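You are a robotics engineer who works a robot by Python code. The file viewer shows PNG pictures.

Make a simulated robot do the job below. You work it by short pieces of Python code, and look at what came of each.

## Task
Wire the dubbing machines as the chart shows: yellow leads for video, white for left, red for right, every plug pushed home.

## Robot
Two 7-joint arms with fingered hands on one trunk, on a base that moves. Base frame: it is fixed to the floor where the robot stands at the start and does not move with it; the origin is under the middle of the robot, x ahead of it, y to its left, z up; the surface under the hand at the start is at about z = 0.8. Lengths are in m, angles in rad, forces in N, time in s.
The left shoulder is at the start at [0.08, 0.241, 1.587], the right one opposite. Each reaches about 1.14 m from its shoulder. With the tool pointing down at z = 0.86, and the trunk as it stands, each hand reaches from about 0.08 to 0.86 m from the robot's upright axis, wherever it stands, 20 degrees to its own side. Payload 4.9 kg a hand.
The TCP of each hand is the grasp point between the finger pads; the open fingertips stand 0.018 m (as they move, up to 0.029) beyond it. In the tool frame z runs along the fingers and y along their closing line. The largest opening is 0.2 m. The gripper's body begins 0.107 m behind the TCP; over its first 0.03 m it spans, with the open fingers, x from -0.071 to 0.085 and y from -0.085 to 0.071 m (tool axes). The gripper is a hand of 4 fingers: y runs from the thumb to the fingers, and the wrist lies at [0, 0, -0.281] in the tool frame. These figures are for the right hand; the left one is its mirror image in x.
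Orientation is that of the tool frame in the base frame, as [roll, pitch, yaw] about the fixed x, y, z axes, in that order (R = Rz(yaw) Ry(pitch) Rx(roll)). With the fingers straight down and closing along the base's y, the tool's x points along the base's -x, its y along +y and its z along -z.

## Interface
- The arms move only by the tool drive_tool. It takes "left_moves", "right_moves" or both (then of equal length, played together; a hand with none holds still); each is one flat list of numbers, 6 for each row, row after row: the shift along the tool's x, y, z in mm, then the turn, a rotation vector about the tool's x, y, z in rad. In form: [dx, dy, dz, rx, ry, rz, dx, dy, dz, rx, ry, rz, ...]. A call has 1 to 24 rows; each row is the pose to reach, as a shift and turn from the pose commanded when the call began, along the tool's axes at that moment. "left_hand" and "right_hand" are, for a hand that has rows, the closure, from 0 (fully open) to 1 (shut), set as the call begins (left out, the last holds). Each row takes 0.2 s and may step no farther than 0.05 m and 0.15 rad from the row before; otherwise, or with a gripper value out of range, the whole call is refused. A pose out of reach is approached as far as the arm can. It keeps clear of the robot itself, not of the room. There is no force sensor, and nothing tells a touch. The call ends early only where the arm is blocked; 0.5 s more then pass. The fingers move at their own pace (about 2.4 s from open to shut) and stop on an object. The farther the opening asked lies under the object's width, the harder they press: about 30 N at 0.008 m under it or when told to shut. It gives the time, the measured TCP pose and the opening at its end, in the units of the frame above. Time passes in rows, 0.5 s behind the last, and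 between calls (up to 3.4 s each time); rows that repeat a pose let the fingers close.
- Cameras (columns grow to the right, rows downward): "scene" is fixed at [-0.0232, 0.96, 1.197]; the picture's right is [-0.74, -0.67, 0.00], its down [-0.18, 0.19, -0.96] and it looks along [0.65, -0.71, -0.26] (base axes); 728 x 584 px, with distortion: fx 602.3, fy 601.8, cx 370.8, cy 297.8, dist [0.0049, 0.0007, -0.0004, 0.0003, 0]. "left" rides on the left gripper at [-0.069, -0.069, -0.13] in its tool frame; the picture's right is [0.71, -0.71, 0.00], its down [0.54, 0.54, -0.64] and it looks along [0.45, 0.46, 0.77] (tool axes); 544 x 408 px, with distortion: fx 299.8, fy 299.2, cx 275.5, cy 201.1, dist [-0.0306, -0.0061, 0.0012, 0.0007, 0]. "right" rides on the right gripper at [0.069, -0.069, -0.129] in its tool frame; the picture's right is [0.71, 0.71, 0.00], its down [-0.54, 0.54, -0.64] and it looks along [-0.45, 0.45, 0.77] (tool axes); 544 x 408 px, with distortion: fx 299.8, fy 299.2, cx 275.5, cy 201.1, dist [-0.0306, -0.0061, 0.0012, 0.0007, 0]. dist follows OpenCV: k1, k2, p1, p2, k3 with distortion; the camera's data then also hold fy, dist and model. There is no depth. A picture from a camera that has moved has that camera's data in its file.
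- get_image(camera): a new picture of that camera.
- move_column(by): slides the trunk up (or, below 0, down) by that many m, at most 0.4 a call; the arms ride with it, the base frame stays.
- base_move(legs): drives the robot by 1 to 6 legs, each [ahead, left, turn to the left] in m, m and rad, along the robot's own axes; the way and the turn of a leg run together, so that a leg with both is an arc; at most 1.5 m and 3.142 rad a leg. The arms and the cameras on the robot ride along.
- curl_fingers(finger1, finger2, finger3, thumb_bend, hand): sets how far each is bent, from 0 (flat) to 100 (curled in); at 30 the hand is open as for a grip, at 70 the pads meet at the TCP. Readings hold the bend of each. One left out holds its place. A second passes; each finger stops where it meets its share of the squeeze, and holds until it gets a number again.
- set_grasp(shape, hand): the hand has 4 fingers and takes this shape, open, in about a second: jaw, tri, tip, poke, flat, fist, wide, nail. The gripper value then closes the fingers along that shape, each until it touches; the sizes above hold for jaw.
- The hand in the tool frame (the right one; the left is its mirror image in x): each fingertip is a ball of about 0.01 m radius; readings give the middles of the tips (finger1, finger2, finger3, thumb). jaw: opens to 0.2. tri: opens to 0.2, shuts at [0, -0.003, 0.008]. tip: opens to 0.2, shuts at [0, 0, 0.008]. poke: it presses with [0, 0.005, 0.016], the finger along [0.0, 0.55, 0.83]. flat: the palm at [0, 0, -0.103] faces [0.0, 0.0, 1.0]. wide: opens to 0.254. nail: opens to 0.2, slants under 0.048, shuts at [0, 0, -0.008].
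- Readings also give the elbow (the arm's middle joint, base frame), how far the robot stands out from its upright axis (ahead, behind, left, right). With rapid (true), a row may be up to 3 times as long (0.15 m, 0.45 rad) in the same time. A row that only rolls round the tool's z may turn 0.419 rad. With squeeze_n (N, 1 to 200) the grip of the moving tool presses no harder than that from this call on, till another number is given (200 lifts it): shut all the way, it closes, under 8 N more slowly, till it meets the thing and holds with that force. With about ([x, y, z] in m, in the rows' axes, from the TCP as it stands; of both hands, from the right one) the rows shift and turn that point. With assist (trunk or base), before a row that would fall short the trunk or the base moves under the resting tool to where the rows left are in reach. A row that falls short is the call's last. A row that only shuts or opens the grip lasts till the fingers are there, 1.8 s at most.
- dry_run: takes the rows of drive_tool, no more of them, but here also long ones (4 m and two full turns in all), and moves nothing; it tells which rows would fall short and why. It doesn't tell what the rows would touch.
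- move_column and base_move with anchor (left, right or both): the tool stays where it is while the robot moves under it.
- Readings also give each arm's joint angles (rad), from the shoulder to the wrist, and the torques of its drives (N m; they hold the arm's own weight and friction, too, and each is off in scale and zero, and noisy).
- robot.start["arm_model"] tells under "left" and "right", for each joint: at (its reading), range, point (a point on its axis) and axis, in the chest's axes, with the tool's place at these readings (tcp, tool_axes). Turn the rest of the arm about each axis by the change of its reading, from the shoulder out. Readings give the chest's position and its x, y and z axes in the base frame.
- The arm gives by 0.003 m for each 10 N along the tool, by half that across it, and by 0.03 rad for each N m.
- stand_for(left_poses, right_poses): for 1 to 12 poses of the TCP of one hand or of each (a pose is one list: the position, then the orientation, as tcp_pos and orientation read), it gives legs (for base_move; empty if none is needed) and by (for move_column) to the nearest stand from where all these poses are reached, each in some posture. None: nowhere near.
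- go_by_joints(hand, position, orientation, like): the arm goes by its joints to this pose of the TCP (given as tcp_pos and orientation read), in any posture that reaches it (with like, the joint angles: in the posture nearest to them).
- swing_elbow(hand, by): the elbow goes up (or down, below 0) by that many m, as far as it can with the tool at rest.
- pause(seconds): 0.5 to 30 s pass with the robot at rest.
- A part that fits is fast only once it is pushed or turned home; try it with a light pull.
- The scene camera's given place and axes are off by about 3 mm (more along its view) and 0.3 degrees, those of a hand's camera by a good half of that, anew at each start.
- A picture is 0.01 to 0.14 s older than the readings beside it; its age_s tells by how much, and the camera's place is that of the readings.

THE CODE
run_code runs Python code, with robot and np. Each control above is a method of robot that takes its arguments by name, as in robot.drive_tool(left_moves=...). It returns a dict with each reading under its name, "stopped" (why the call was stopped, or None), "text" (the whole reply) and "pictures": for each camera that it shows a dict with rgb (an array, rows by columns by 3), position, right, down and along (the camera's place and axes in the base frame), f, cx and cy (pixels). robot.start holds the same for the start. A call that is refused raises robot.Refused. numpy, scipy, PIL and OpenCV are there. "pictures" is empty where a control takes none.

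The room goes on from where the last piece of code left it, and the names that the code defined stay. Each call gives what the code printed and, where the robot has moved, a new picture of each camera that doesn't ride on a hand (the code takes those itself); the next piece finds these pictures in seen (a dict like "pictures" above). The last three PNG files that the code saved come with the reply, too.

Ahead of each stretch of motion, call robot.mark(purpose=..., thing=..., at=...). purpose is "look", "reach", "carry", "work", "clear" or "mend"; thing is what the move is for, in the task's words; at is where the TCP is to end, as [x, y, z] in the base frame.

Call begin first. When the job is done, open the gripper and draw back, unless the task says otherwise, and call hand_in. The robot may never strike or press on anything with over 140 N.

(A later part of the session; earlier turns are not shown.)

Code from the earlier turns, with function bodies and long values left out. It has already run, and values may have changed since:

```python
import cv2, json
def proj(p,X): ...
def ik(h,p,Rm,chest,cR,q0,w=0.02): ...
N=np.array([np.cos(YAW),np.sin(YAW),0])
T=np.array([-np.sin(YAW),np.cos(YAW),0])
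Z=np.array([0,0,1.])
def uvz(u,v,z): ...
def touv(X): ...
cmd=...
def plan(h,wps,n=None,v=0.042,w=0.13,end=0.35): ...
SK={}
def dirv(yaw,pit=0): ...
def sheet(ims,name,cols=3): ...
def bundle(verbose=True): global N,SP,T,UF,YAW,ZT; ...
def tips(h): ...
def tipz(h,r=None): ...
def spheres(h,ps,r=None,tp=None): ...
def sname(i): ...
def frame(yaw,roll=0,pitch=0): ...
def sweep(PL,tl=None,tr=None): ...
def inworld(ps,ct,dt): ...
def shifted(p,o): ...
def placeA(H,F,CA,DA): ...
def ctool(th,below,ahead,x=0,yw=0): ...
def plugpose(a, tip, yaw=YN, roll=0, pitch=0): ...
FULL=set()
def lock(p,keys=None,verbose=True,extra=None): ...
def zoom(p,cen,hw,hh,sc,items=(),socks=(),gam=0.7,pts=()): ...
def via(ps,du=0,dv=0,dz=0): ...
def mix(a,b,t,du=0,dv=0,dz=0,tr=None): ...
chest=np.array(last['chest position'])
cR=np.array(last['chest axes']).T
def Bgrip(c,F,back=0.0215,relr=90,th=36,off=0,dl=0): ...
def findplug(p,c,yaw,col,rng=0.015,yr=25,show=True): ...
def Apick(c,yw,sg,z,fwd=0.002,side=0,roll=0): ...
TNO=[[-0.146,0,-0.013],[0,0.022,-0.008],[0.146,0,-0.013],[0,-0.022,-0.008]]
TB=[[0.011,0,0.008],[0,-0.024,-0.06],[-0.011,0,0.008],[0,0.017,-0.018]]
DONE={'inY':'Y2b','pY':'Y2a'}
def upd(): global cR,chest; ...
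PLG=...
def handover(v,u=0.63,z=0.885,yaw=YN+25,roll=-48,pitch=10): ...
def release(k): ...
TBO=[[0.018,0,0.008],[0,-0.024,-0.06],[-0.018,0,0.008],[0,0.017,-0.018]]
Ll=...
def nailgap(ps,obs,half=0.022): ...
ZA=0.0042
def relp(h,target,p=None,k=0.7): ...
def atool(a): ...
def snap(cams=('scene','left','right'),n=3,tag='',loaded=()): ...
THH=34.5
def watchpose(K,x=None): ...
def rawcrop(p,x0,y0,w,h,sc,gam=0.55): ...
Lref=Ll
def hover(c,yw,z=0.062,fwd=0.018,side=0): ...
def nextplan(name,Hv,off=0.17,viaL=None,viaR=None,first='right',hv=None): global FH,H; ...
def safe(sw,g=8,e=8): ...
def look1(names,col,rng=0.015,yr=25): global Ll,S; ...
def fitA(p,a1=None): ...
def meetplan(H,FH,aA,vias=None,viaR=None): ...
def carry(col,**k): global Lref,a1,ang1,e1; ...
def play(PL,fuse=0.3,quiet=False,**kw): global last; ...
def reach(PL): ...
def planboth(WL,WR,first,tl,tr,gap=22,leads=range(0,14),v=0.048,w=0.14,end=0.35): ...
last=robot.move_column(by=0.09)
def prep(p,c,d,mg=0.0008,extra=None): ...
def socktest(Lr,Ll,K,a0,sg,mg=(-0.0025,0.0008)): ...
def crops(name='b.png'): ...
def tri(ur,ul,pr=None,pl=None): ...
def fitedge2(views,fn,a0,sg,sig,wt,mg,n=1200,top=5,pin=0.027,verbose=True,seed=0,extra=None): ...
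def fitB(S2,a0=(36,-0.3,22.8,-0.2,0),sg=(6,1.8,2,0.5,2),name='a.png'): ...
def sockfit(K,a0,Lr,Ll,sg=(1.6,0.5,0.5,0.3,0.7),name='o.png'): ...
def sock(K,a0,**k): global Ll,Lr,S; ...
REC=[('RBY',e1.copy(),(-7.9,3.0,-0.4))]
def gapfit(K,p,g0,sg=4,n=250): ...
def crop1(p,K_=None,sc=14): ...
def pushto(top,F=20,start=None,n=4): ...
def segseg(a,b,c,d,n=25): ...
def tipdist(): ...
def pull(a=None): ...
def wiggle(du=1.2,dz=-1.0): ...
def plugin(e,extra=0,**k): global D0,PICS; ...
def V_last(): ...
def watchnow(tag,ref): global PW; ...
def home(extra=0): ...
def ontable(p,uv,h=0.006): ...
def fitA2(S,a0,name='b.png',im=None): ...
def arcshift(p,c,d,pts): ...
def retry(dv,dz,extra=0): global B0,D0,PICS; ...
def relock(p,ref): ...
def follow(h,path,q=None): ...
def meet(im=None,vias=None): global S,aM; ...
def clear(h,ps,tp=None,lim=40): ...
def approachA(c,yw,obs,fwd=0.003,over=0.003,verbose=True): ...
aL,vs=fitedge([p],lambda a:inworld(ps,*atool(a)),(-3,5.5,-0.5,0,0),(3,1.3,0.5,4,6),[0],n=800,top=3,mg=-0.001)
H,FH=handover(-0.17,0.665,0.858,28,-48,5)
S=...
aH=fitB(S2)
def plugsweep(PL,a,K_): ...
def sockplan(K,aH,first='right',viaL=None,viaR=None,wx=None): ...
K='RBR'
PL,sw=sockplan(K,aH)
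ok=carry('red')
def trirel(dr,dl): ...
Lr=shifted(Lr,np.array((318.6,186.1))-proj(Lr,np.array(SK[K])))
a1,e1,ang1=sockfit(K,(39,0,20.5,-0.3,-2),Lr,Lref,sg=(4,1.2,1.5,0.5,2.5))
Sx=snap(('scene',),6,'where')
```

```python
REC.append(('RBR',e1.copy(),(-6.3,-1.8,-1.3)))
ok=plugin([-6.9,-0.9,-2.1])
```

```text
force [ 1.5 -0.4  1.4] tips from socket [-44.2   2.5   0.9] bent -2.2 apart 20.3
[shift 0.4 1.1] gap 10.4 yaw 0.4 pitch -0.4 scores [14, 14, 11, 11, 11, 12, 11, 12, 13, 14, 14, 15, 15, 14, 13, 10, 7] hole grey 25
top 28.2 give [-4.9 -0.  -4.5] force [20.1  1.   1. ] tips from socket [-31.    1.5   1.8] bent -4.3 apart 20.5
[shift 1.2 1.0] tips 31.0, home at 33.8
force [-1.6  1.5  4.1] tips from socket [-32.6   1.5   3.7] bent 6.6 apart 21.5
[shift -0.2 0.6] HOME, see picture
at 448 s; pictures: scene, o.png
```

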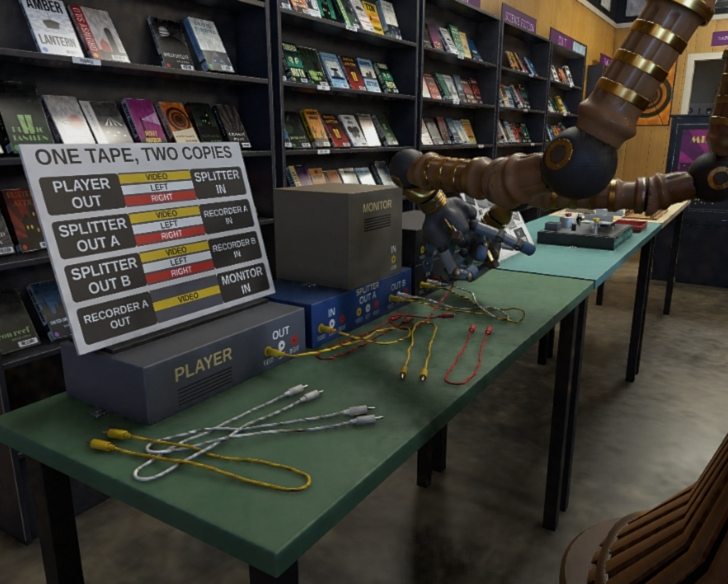

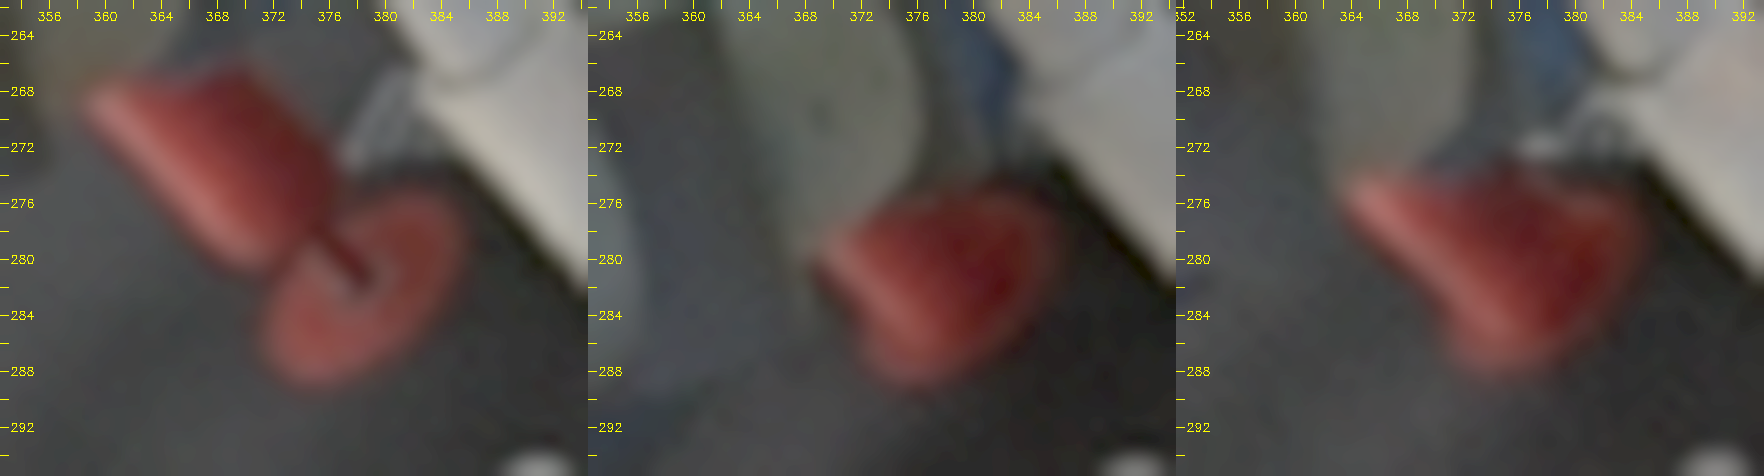

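```python
FULL.add('RBR');DONE['RBR']='R2b'
Sx=snap(('left','scene'),4,'where');p=relock(Sx['left'],Lref);p['hp']={'left':Lref['hp']['left']}
A_=ontable(p,(525,77));B_=ontable(p,(448,78));d_=(B_-A_)/np.linalg.norm(B_-A_);c_=B_-0.027*d_;yw=np.degrees(np.arctan2(d_[1],d_[0]))
PLG['R2a']=findplug(p,c_,yw,'R',0.01,15);c,yw=PLG['R2a']
upd();hv=hover(c,yw,z=0.07,fwd=0.03,side=0.008)
q=follow('left',plan('left',[hv]));follow('left',[Apick(c,yw,1,ZA,0.002,0)],q)
print([j['range'] for j in robot.start['arm_model']['left']['joints']] if 'joints' in robot.start['arm_model']['left'] else robot.start['arm_model']['left'])
print(clear('left',Apick(c,yw,1,ZA,0.002,0),TNO,60))
sheet([cv2.resize(p['rgb'][0:260,280:544],None,fx=3,fy=3,interpolation=cv2.INTER_CUBIC),zoom(Sx['scene'],c,80,60,6,[(c,dirv(np.radians(yw)))])],'a.png',2)
```

```text
[shift -0.2 0.6] coarse [ 0.6885 -0.2528  0.8046] -122 0.64 fine [ 0.6888 -0.252   0.8046] -117.2 q 0.95 seen 1.00
left [ 0.55  0.64 -1.57  1.49  0.65 -1.51 -2.81] err 0.0 0.000
left [ 0.55  0.62 -1.58  1.32  0.64 -1.36 -2.9 ] err 0.0 0.000
{'at': [-0.05323, 0.53669, 0.2693, 1.5057, -0.1508, -2.0183, 1.32505], 'range': [[-1.8675, 1.8675], [-1.15192, 2.16421], [-2.56563, 2.56563], [0.03491, 2.56563], [-2.86234, 2.86234], [-2.00713, 2.00713], [-3.00197, 3.00197]], 'point': [[0.0721, 0.2418, 0.1107], [0.0727, 0.2418, 0.0004], [0.1417, 0.2381, -0.1146], [0.3375, 0.2386, -0.3623], [0.4715, 0.2658, -0.341], [0.716, 0.3275, -0.2175], [0.7165, 0.3274, -0.2875]], 'axis': [[-0.0046, 0.0005, 1.0], [-0.0532, -0.9986, 0.0003], [-0.5145, 0.0277, 0.857], [0.1763, -0.9747, 0.1373], [-0.8708, -0.2195, -0.4398], [0.2433, -0.97, 0.0024], [-0.0082, 0.0004, 1.0]], 'slides': [False, False, False, False, False, False, False], 'tcp': [0.7183, 0.3273, -0.4982], 'tool_axes':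 [[-1.0, 0.0, -0.0082], [0.0, 1.0, -0.0004], [0.0082, -0.0004, -1.0]]}
{'split': (30.7, 'f1.14'), 'mon': (10.9, 'cam'), 'table': (-2.6, 'f2.14'), 'plug bW': (43.8, 'th.4'), 'plug bY': (50.0, 'f1.6')}
at 448 s; pictures: a.png
```

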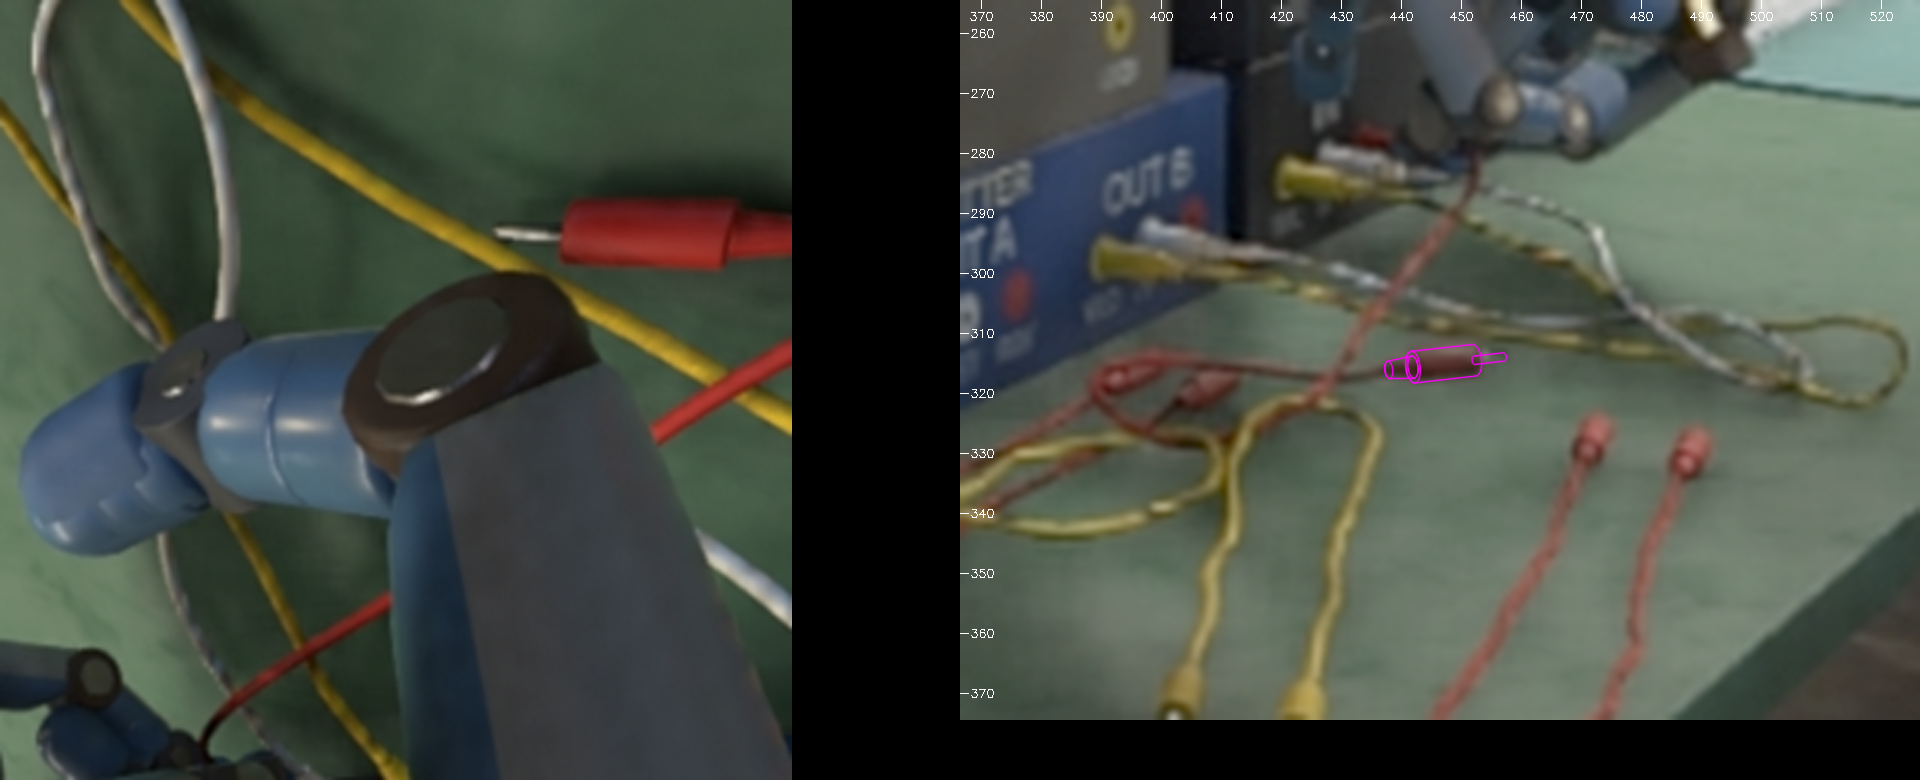

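```python
def cord3(pa,la,pb,lb,n=None):
    # points of polyline la (view pa) placed where their rays meet the sheet through polyline lb (view pb)
    la=np.array(la,float);lb=np.array(lb,float);Q=np.vstack([lb[i]+(lb[i+1]-lb[i])*np.linspace(0,1,20)[:,None] for i in range(len(lb)-1)]);out=[]
    for uv in la:
        hs=np.arange(0.0,0.06,0.0005);P=np.array([ontable(pa,uv,h) for h in hs]);q=proj(pb,P);d=np.linalg.norm(q[:,None]-Q[None],axis=2).min(1);i=d.argmin();out.append(P[i]);print(np.round(touv(P[i])-[0,0,ZT],4),'%.1f px'%d[i])
    return np.array(out)
sc=Sx['scene']
print('yellow');CY=cord3(p,[(380,45),(420,68),(450,86),(500,115),(540,137)],sc,[(402,300),(420,304),(440,308.5),(460,311),(480,313),(500,317)])
print('red');CR=cord3(p,[(360,218),(405,200),(502,142),(540,118)],sc,[(453,283),(445,294),(435,306),(428,318),(420,324)])
def cordcaps(P,r=0.0022):
    P=np.array(P);Q=np.vstack([P[i]+(P[i+1]-P[i])*np.linspace(0,1,max(2,int(np.linalg.norm(P[i+1]-P[i])/0.003)))[:,None] for i in range(len(P)-1)]);return np.c_[Q,np.full(len(Q),r)]
for dy in (0,10,20):
    for s in (0,-0.005,-0.01,-0.015,-0.02): print(dy,s,round(nailgap(Apick(c,yw+dy,1,ZA,0.0,s),cordcaps(CY)),1),round(nailgap(Apick(c,yw+dy,1,ZA,0.0,s),cordcaps(CR)),1),end=' | ')
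    print()
```

```text
yellow
[ 0.6324 -0.2875  0.0115] 0.4 px
[ 0.6586 -0.2766  0.0135] 0.3 px
[ 0.6773 -0.269   0.015 ] 0.3 px
[ 0.7058 -0.2566  0.0175] 0.3 px
[ 0.7248 -0.2457  0.022 ] 0.3 px
red
[ 0.7224 -0.3673  0.053 ] 2.4 px
[ 0.726  -0.3293  0.0405] 0.1 px
[ 0.7149 -0.2575  0.0315] 0.1 px
[ 0.7105 -0.2373  0.031 ] 0.1 px
0 0 -5.7 1.7 | 0 -0.005 -9.1 0.4 | 0 -0.01 -10.6 -0.8 | 0 -0.015 -11.5 -1.2 | 0 -0.02 -12.3 -0.5 | 
10 0 -7.3 2.0 | 10 -0.005 -10.0 0.7 | 10 -0.01 -11.3 -0.5 | 10 -0.015 -12.4 -1.7 | 10 -0.02 -13.2 -1.9 | 
20 0 -8.5 2.1 | 20 -0.005 -10.1 0.9 | 20 -0.01 -11.0 -0.3 | 20 -0.015 -12.0 -1.6 | 20 -0.02 -12.5 -2.7 |
at 448 s; pictures: none, as the robot has not moved
```

```python
c,yw=PLG['R2a'];hv=Apick(c,-105,1,0.068,0.004,-0.008)
Hv=handover(-0.25,0.63)
PL,sw=nextplan('R2a',Hv,hv=hv,viaL=[mix(via(cmd['left'],du=-0.02),via(hv,dz=0.035,du=-0.035),0.5,tr=0.6)])
follow('left',PL['left']);follow('right',PL['right']);print(safe(sw))
if safe(sw):
    release(K);THING='red plug (other end of the lead in Recorder B)'
    robot.mark(purpose='reach',thing=THING,at=[float(x) for x in PL['left'][-1][0]])
    r=play(PL);look1(['R2a'],'R',0.01,15)
```

```text
rows 16 lead 1 ((18.6, 'f2.11', 'cam', 0), {('left', 'rec'): (17.0, 'f3.14', 0), ('left', 'mon'): (23.8, 'cam', 15)})
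left [ 0.63  0.61 -1.56  1.51  0.61 -1.53 -2.67] err 0.0 0.000
right [-0.38 -0.36  0.49  1.82  1.33 -1.32 -0.53] err 0.0 0.000
True
right t 449.7 [67.0, 100.0, 67.0, 85.0] [[18.8, 1.0, 8.0], [-0.2, -23.8, -60.5], [-18.1, 1.9, 6.6], [-0.1, 16.9, -17.8]]
right t 454.1 pinch uvz [ 0.5574 -0.4035  0.9489] err mm [-0.6  2.  -0.6] q [-0.41 -0.38  0.5   1.84  1.34 -1.3  -0.52]
left t 454.1 pinch uvz [ 0.6806 -0.2524  0.8599] err mm [ 0.8 -0.1  1.3] q [ 0.64  0.58 -1.54  1.52  0.59 -1.55 -2.69]
no sockets
R2a coarse [ 0.6885 -0.2549  0.8046] -117 0.81 fine [ 0.6896 -0.2533  0.8046] -118.2 q 0.86 seen 0.85
at 454 s; pictures: scene, a.png
```

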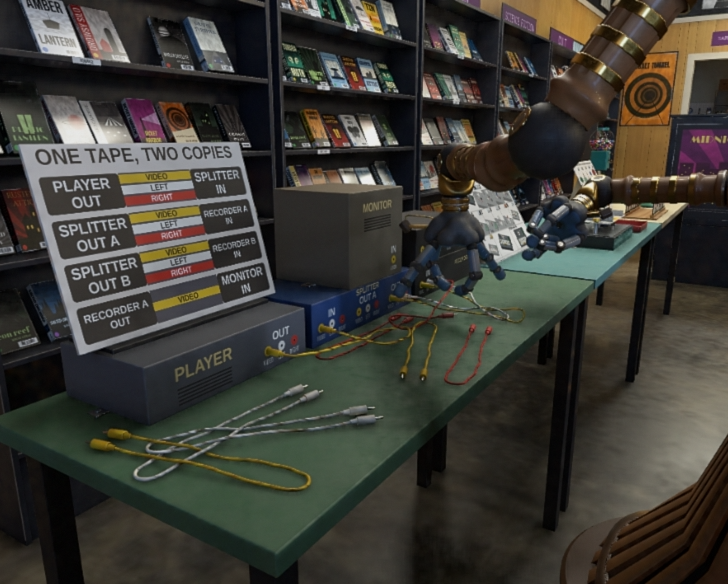

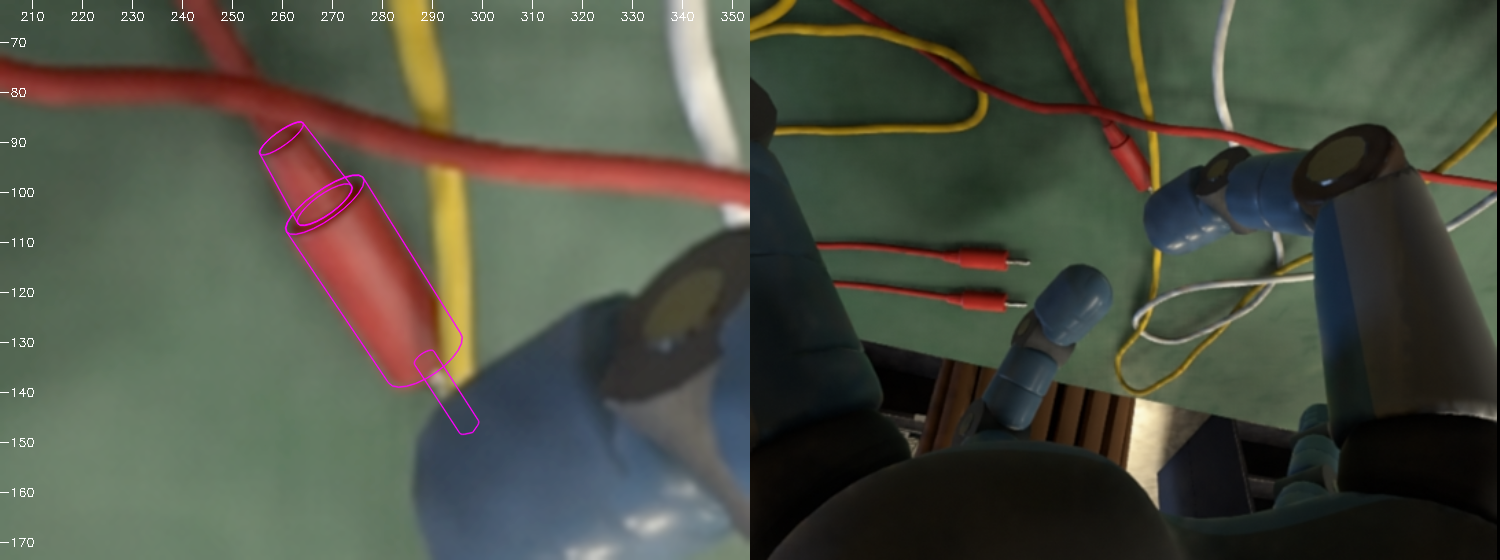

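```python
c,yw=PLG['R2a'];d=dirv(np.radians(yw));lf=frame(yw)[:,1]
def thumbat(P,h,hy): return Apick(P-0.022*frame(hy)[:,1],hy,1,ZA+h,0,0)
P0=c-0.017*d+0.0165*lf;mv=uvz(-0.74,0.67,0)
wp=[thumbat(P0,0.034,-104),thumbat(P0,0.018,-104),thumbat(P0+0.001*mv,0.005,-104),thumbat(P0+0.009*mv,0.002,-104),thumbat(P0+0.019*mv,0.0015,-104),thumbat(P0+0.03*mv,0.0015,-104)]
wp=[relp('left',w_,Ll) for w_ in wp];RL=plan('left',[wp[0]],v=0.022,end=0.9)+wp[1:]
print(len(RL),sweep({'left':RL},TNO,TBO),reach({'left':RL}))
robot.mark(purpose='reach',thing=THING+': sweep it out from under the yellow cord',at=[float(x) for x in RL[-1][0]])
play({'left':RL},fuse=0);tipz('left')
S=snap(('left',),3,'swept');Ll=S['left']
PLG['R2a']=findplug(Ll,c+0.018*mv,yw+15,'R',0.014,30);c2,yw2=PLG['R2a']
sheet([zoom(Ll,c2,90,66,4,[(c2,dirv(np.radians(yw2)))]),cv2.resize(Ll['rgb'],(704,528))],'a.png',2)
```

```text
7 ((66.1, 'f3.13', 'f3.14', 0), {('left', 'mon'): (11.9, 'cam', 1), ('left', 'table'): (-1.8, 'f2.14', 5), ('left', 'plug bW'): (20.5, 'th.4', 3)}) True
left t 456.0 pinch uvz [ 0.6705 -0.2212  0.7955] err mm [ 0.1 -0.2 -0.2] q [ 0.72  0.54 -1.61  1.43  0.54 -1.42 -2.74]
tip heights mm f2 13.0 th 12.1
coarse [ 0.667  -0.2414  0.8046] -115 0.89 fine [ 0.6713 -0.2376  0.8046] -117.7 q 0.97 seen 0.70
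at 456 s; pictures: scene, a.png
```

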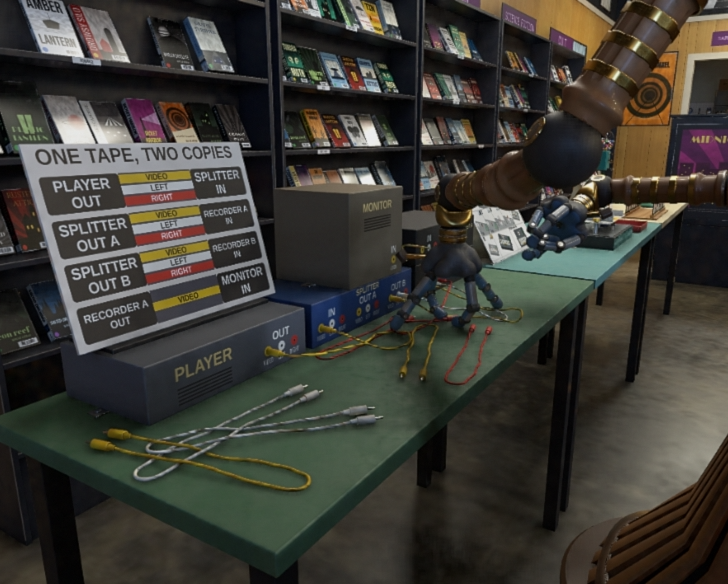

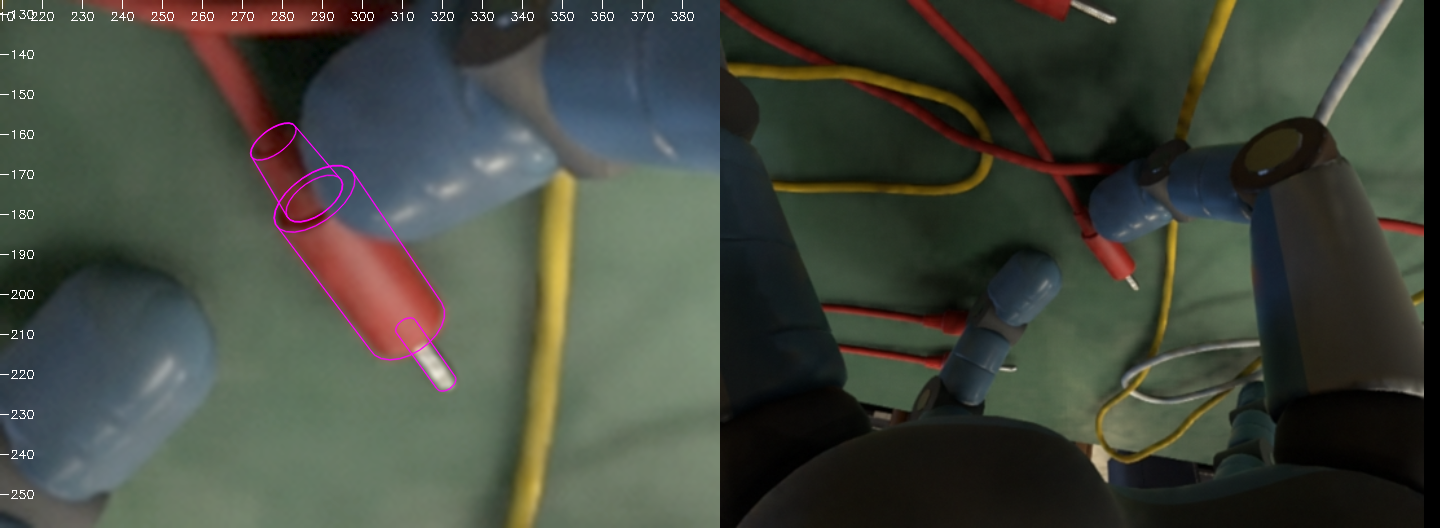

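```python
def pinch(RL):
    global S,aL
    robot.mark(purpose='reach',thing=THING,at=[float(x) for x in RL[-1][0]])
    play({'left':RL},fuse=0);tipz('left');pa=snap(('left',),1,'down')['left']
    g=cmd['left'];play({'left':[g]*3},fuse=0,left_hand=0.975,squeeze_n=12,quiet=True)
    robot.mark(purpose='carry',thing=THING+', to the right hand',at=[float(x) for x in H])
    play({'left':[via(g,dz=0.008*(i+1),du=-0.001*i) for i in range(3)]},fuse=0,quiet=True)
    t=np.array(last['left_fingertips']);sp=(t[1,1]-t[3,1])*1e3;print('spacing %.1f'%sp,end=' ');tips('left')
    S=snap(('left',),3,'lift');cr=(170,90,400,270)
    sheet([cv2.resize(q['rgb'][cr[1]:cr[3],cr[0]:cr[2]],None,fx=3,fy=3,interpolation=cv2.INTER_CUBIC) for q in(pa,S['left'])],'a.png',2)
    if not 22<sp<28.5: print('CHECK PICK');return False
    aL,im=fitA(S['left']);sheet([im],'b.png');return True
RL=[relp('left',w_,Ll) for w_ in (Apick(c2,-108,1,ZA+0.003,-0.006,-0.002),Apick(c2,-113,1,ZA+0.002,0.0015,-0.003),Apick(c2,-113,1,ZA-0.003,0.002,-0.003))]
print(sweep({'left':RL},TNO,TBO),reach({'left':RL}));follow('left',RL)
ok=pinch(RL)
```

```text
((93.6, 'f3.7', 'f3.14', 1), {('left', 'table'): (-5.5, 'th.14', 2)}) True
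left [ 0.66  0.57 -1.62  1.39  0.58 -1.4  -2.85] err 0.0 0.000
left t 457.4 pinch uvz [ 0.6671 -0.237   0.7937] err mm [-0.6  0.4  1.7] q [ 0.67  0.61 -1.68  1.41  0.61 -1.38 -2.8 ]
tip heights mm f2 11.2 th 11.0
spacing 24.6 t 459.6 [23.0, 75.0, 23.0, 63.0] [[-119.6, 0.8, 4.4], [1.1, 11.2, -10.2], [118.7, 0.2, 5.5], [0.2, -13.4, -9.5]]
edge fit [-4.7 -1.9 -2.1  0.2 -5.2] scores [62] off [] alts [62, 60, 59]
at 460 s; pictures: scene, a.png, b.png
```

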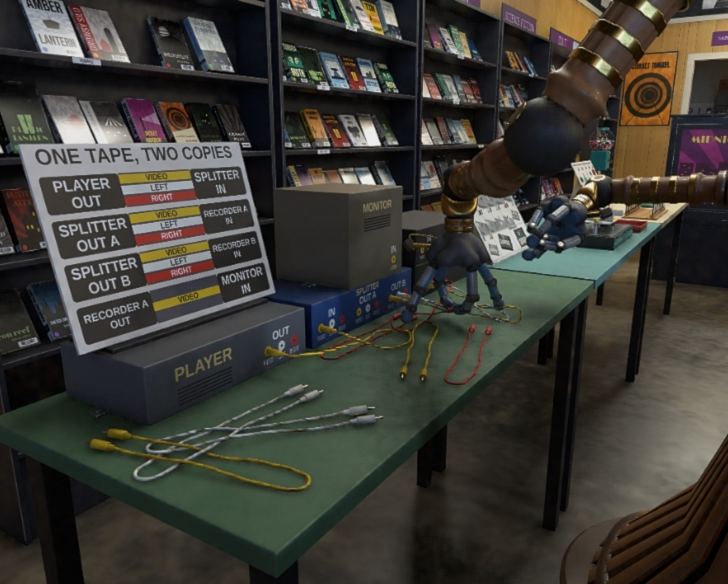

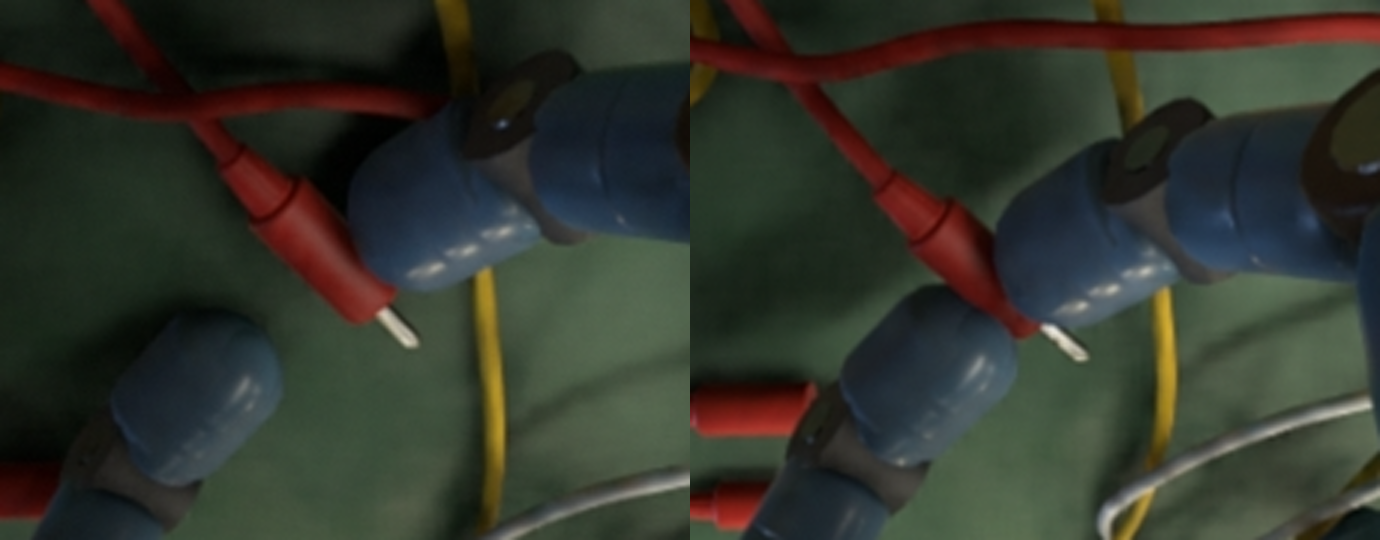

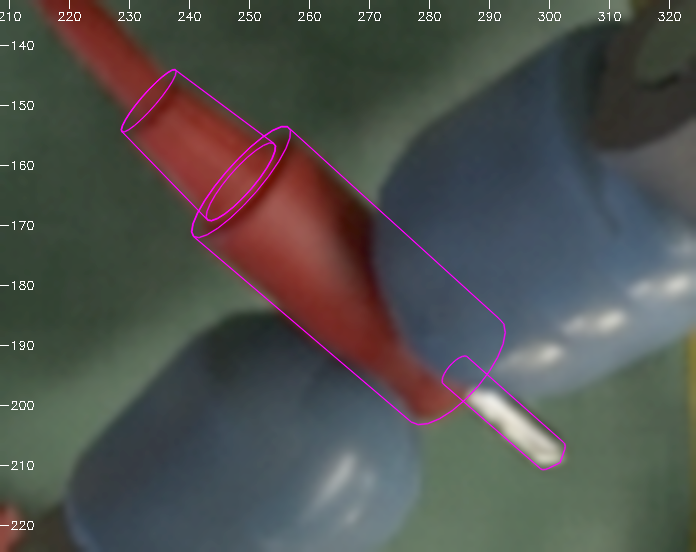

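```python
H,FH=handover(-0.235,0.63);a=placeA(H,FH,*atool(aL))
vias=[mix(cmd['left'],a,0.25,dz=0.035,tr=0.12),mix(cmd['left'],a,0.65,dz=0.02,tr=0.55)]
PL,sw=meetplan(H,FH,aL,vias);q=np.array(last['left_joint angles'])
for ps in PL['left']:
    q,ep,er=ik('left',ps[0],ps[1],chest,cR,q)
print(np.round(q,2),follow('left',plan('left',[watchpose('bR')]),q))
if q[5]<-0.8 and safe(sw,3,8):
    ok=meet(None,vias);print(ok,np.round(last['left_joint angles'],2))
```

```text
rows 23 lead 0 ((26.6, 'f2.9', 'f1.14', 18), {})
left [ 0.61  0.34 -0.71  1.36  0.86 -1.93 -1.5 ] err 0.0 0.000
[ 1.38 -0.44 -0.9   1.76  0.49 -1.52 -1.8 ] [ 0.608   0.3366 -0.7135  1.3629  0.8567 -1.9324 -1.5041]
rows 23 lead 0 ((26.6, 'f2.9', 'f1.14', 18), {})
t 464.7 [0.0, 74.0, 0.0, 64.0] [[-146.6, 0.7, -12.4], [0.1, 11.7, -8.8], [145.4, 0.2, -12.7], [-0.5, -12.3, -8.0]]
edge fit [-4.8 -2.7 -2.1 -5.8 -4.8] scores [17] off [] alts [14, 13, 10]
edge fit [-4.3 -1.2  0.9 -4.6 -1.9] scores [19, 1] off [[1.0, 1.7]] alts [9, 8, 8, 5]
True [ 1.45 -0.49 -0.9   1.77  0.45 -1.56 -1.87]
at 465 s; pictures: scene, b.png
```

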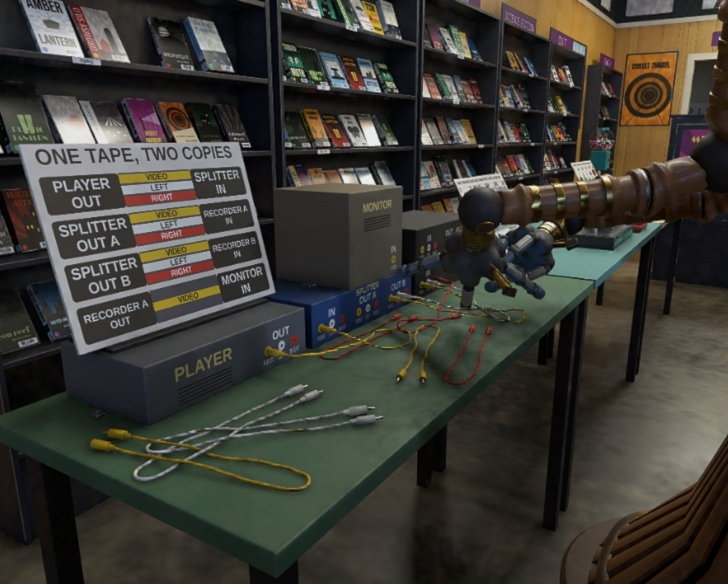

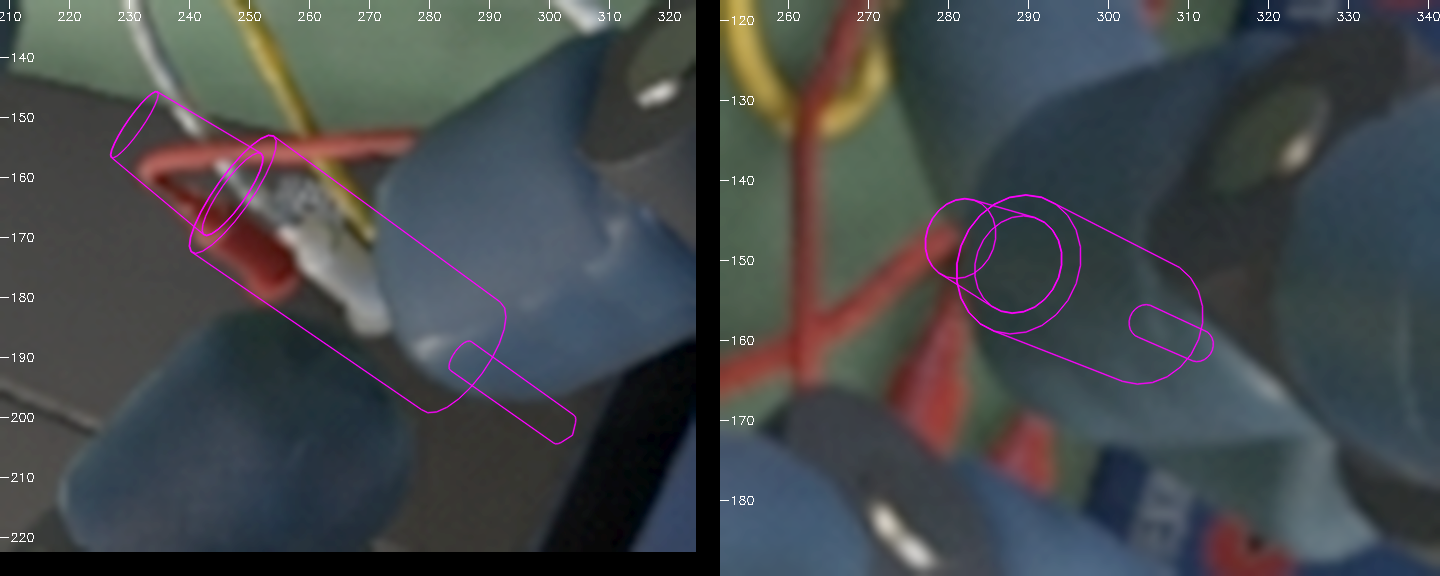

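```python
Sx=snap(('scene','left','right'),5,'lost')
sheet([cv2.resize(Sx['scene']['rgb'][270:390,360:540],None,fx=5,fy=5,interpolation=cv2.INTER_CUBIC),cv2.resize(Sx['right']['rgb'],(816,612))],'a.png',2)
sheet([cv2.resize(Sx['left']['rgb'],None,fx=2,fy=2,interpolation=cv2.INTER_CUBIC)],'b.png')
```

```text
at 465 s; pictures: a.png, b.png
```

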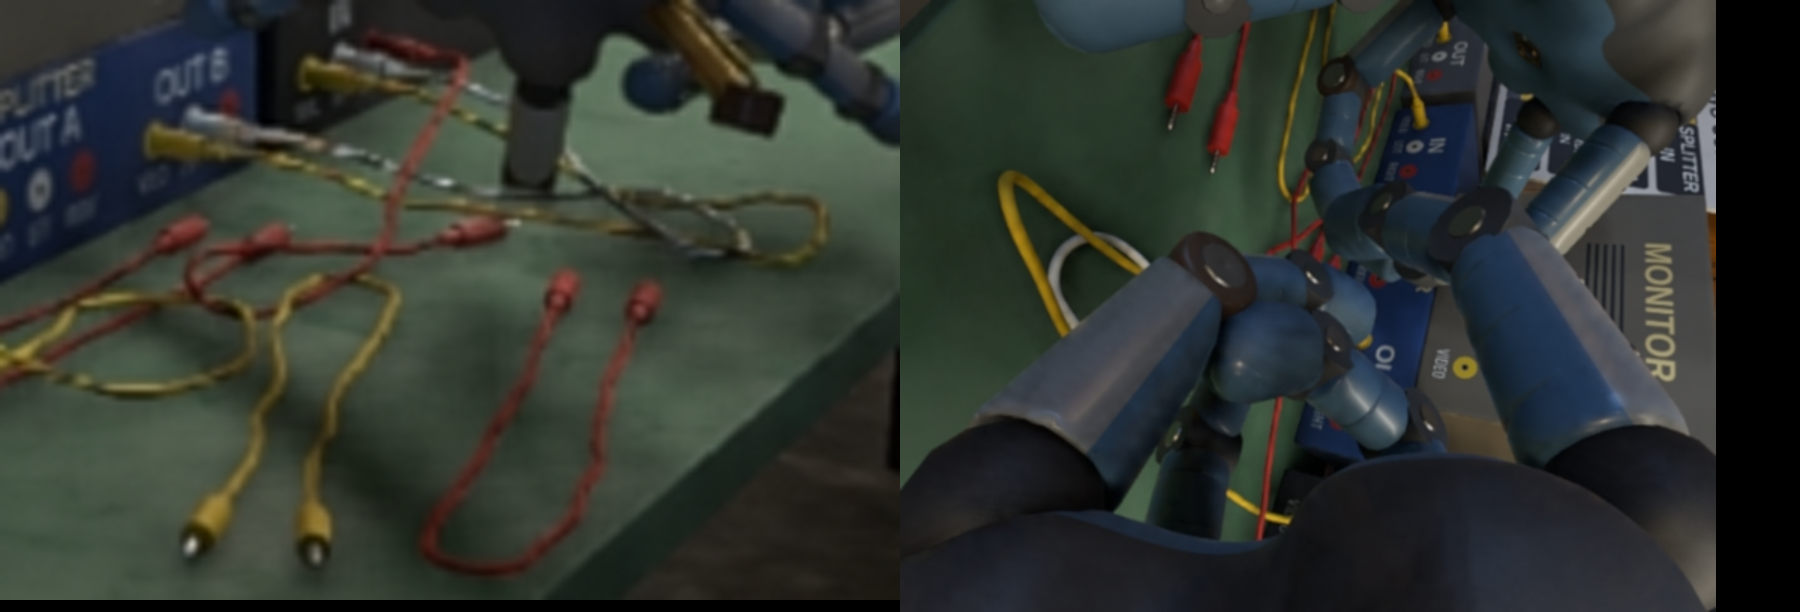

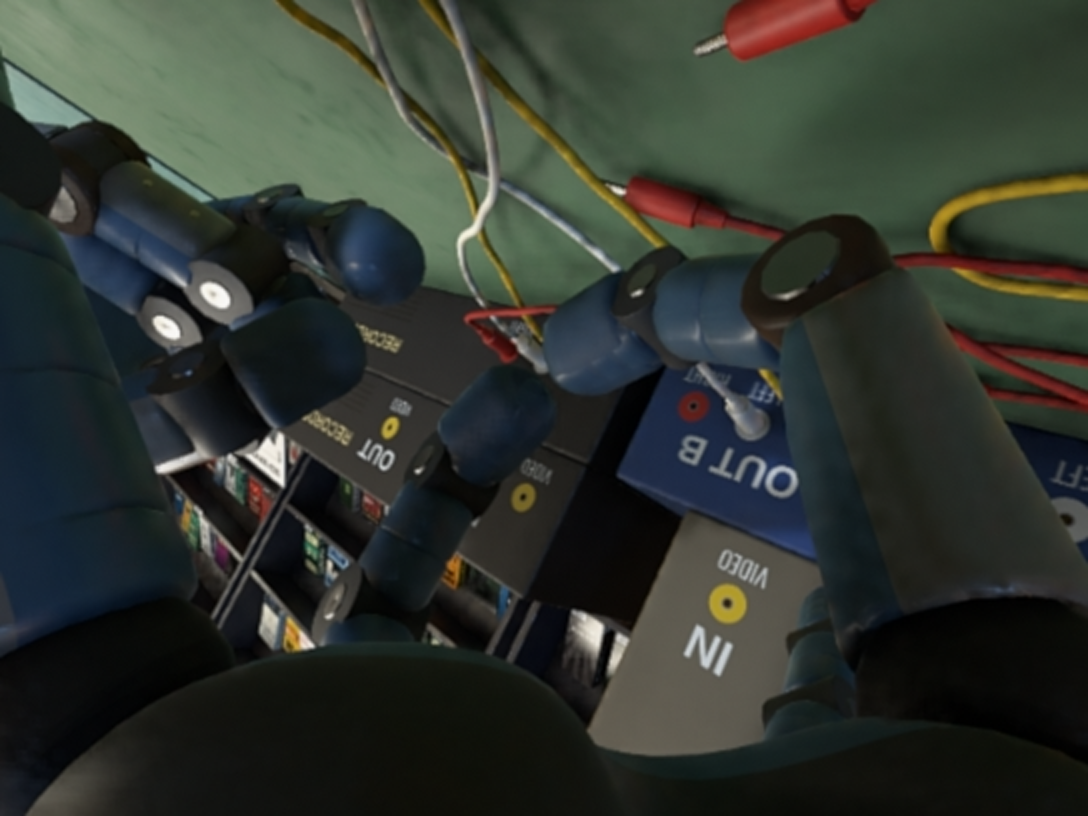

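```python
p=Sx['left'];A_=ontable(p,(349,106));B_=ontable(p,(303,93));d_=(B_-A_)/np.linalg.norm(B_-A_);c_=A_+0.013*d_;yw=np.degrees(np.arctan2(d_[1],d_[0]))
PLG['R2a']=findplug(p,c_,yw,'R',0.008,15)
lk=Apick(uvz(0.655,-0.185,0),-88,1,0.105,0,0);c0=cmd['left'];c1=cmd['right']
waitB=Bgrip(H,FH,relr=100,th=THH,off=0.16)
PL,sw=planboth([mix(via(c0,dv=0.02),via(lk,du=-0.03,dz=0.01),0.45,tr=0.45),lk],[waitB],'right',TNO,TBO,gap=20)
follow('left',PL['left'])
if safe(sw):
    robot.mark(purpose='mend',thing='red plug that slipped: back over it and over the loop of its lead',at=[float(x) for x in lk[0]])
    play(PL,left_hand=0.87,squeeze_n=200);S=snap(('left','scene'),5,'loop');Ll=lock(S['left'])
    sheet([cv2.resize(Ll['rgb'][0:260,0:544],None,fx=3.2,fy=3.2,interpolation=cv2.INTER_CUBIC)],'a.png')
```

```text
coarse [ 0.6701 -0.2494  0.8046] -112 0.67 fine [ 0.672  -0.2537  0.8046] -103.8 q 0.84 seen 1.00
rows 17 lead 0 ((39.1, 'f2.9', 'f1.14', 0), {})
left [ 0.92  0.46 -1.55  1.72  0.46 -1.71 -2.57] err 0.0 0.000
right t 468.6 pinch uvz [ 0.5616 -0.3825  0.9458] err mm [ 0.6 -0.7  0.3] q [-0.42 -0.37  0.46  1.83  1.32 -1.26 -0.51]
left t 468.6 pinch uvz [ 0.656  -0.1836  0.8953] err mm [ 1.   1.4 -0.3] q [ 0.94  0.47 -1.59  1.73  0.47 -1.7  -2.55]
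no sockets
at 469 s; pictures: scene, a.png
```

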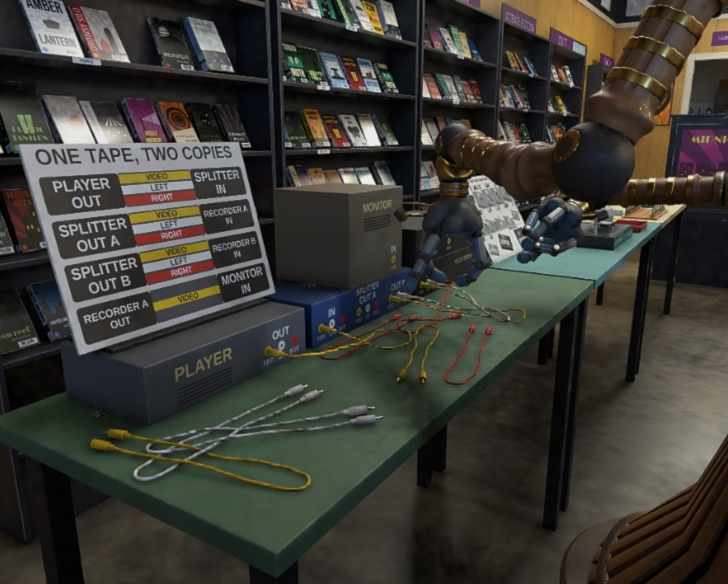

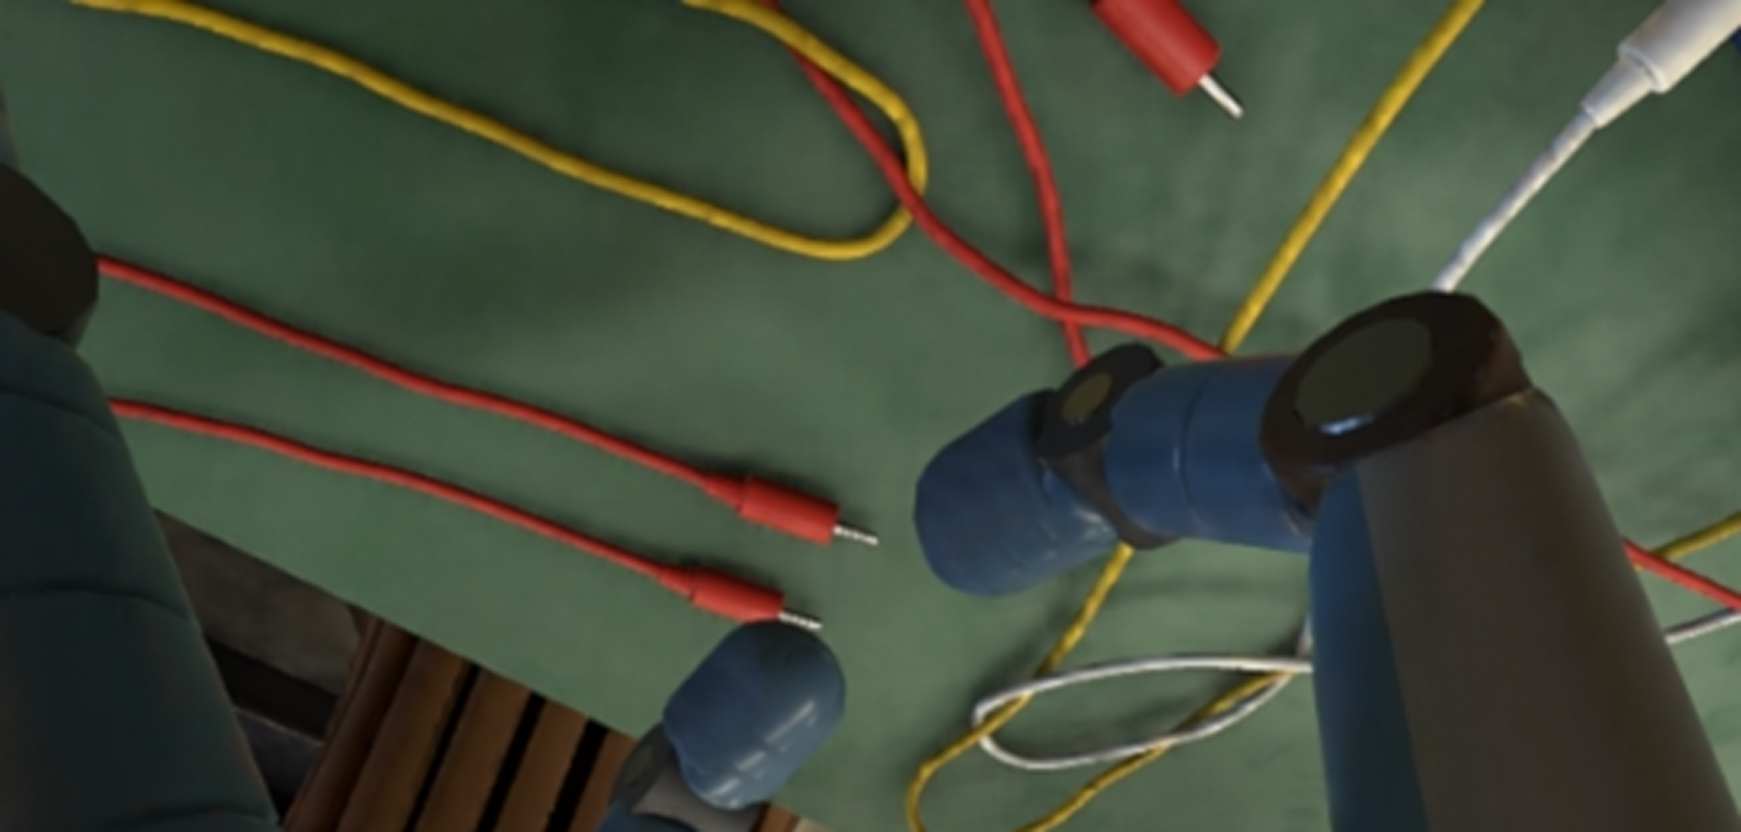

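```python
Sx=snap(('scene','right'),12,'loop')
sheet([rawcrop(Sx['scene'],360,300,100,60,17)],'a.png')
q=np.round(proj(Sx['right'],uvz(0.72,-0.13,0.805))).astype(int);print(q)
sheet([cv2.resize(Sx['right']['rgb'],(816,612)),cv2.resize(Sx['right']['rgb'][max(0,q[1]-50):max(0,q[1]-50)+100,q[0]-60:q[0]+60],None,fx=7,fy=7,interpolation=cv2.INTER_CUBIC)],'b.png',2)
```

```text
[278  89]
at 469 s; pictures: a.png, b.png
```

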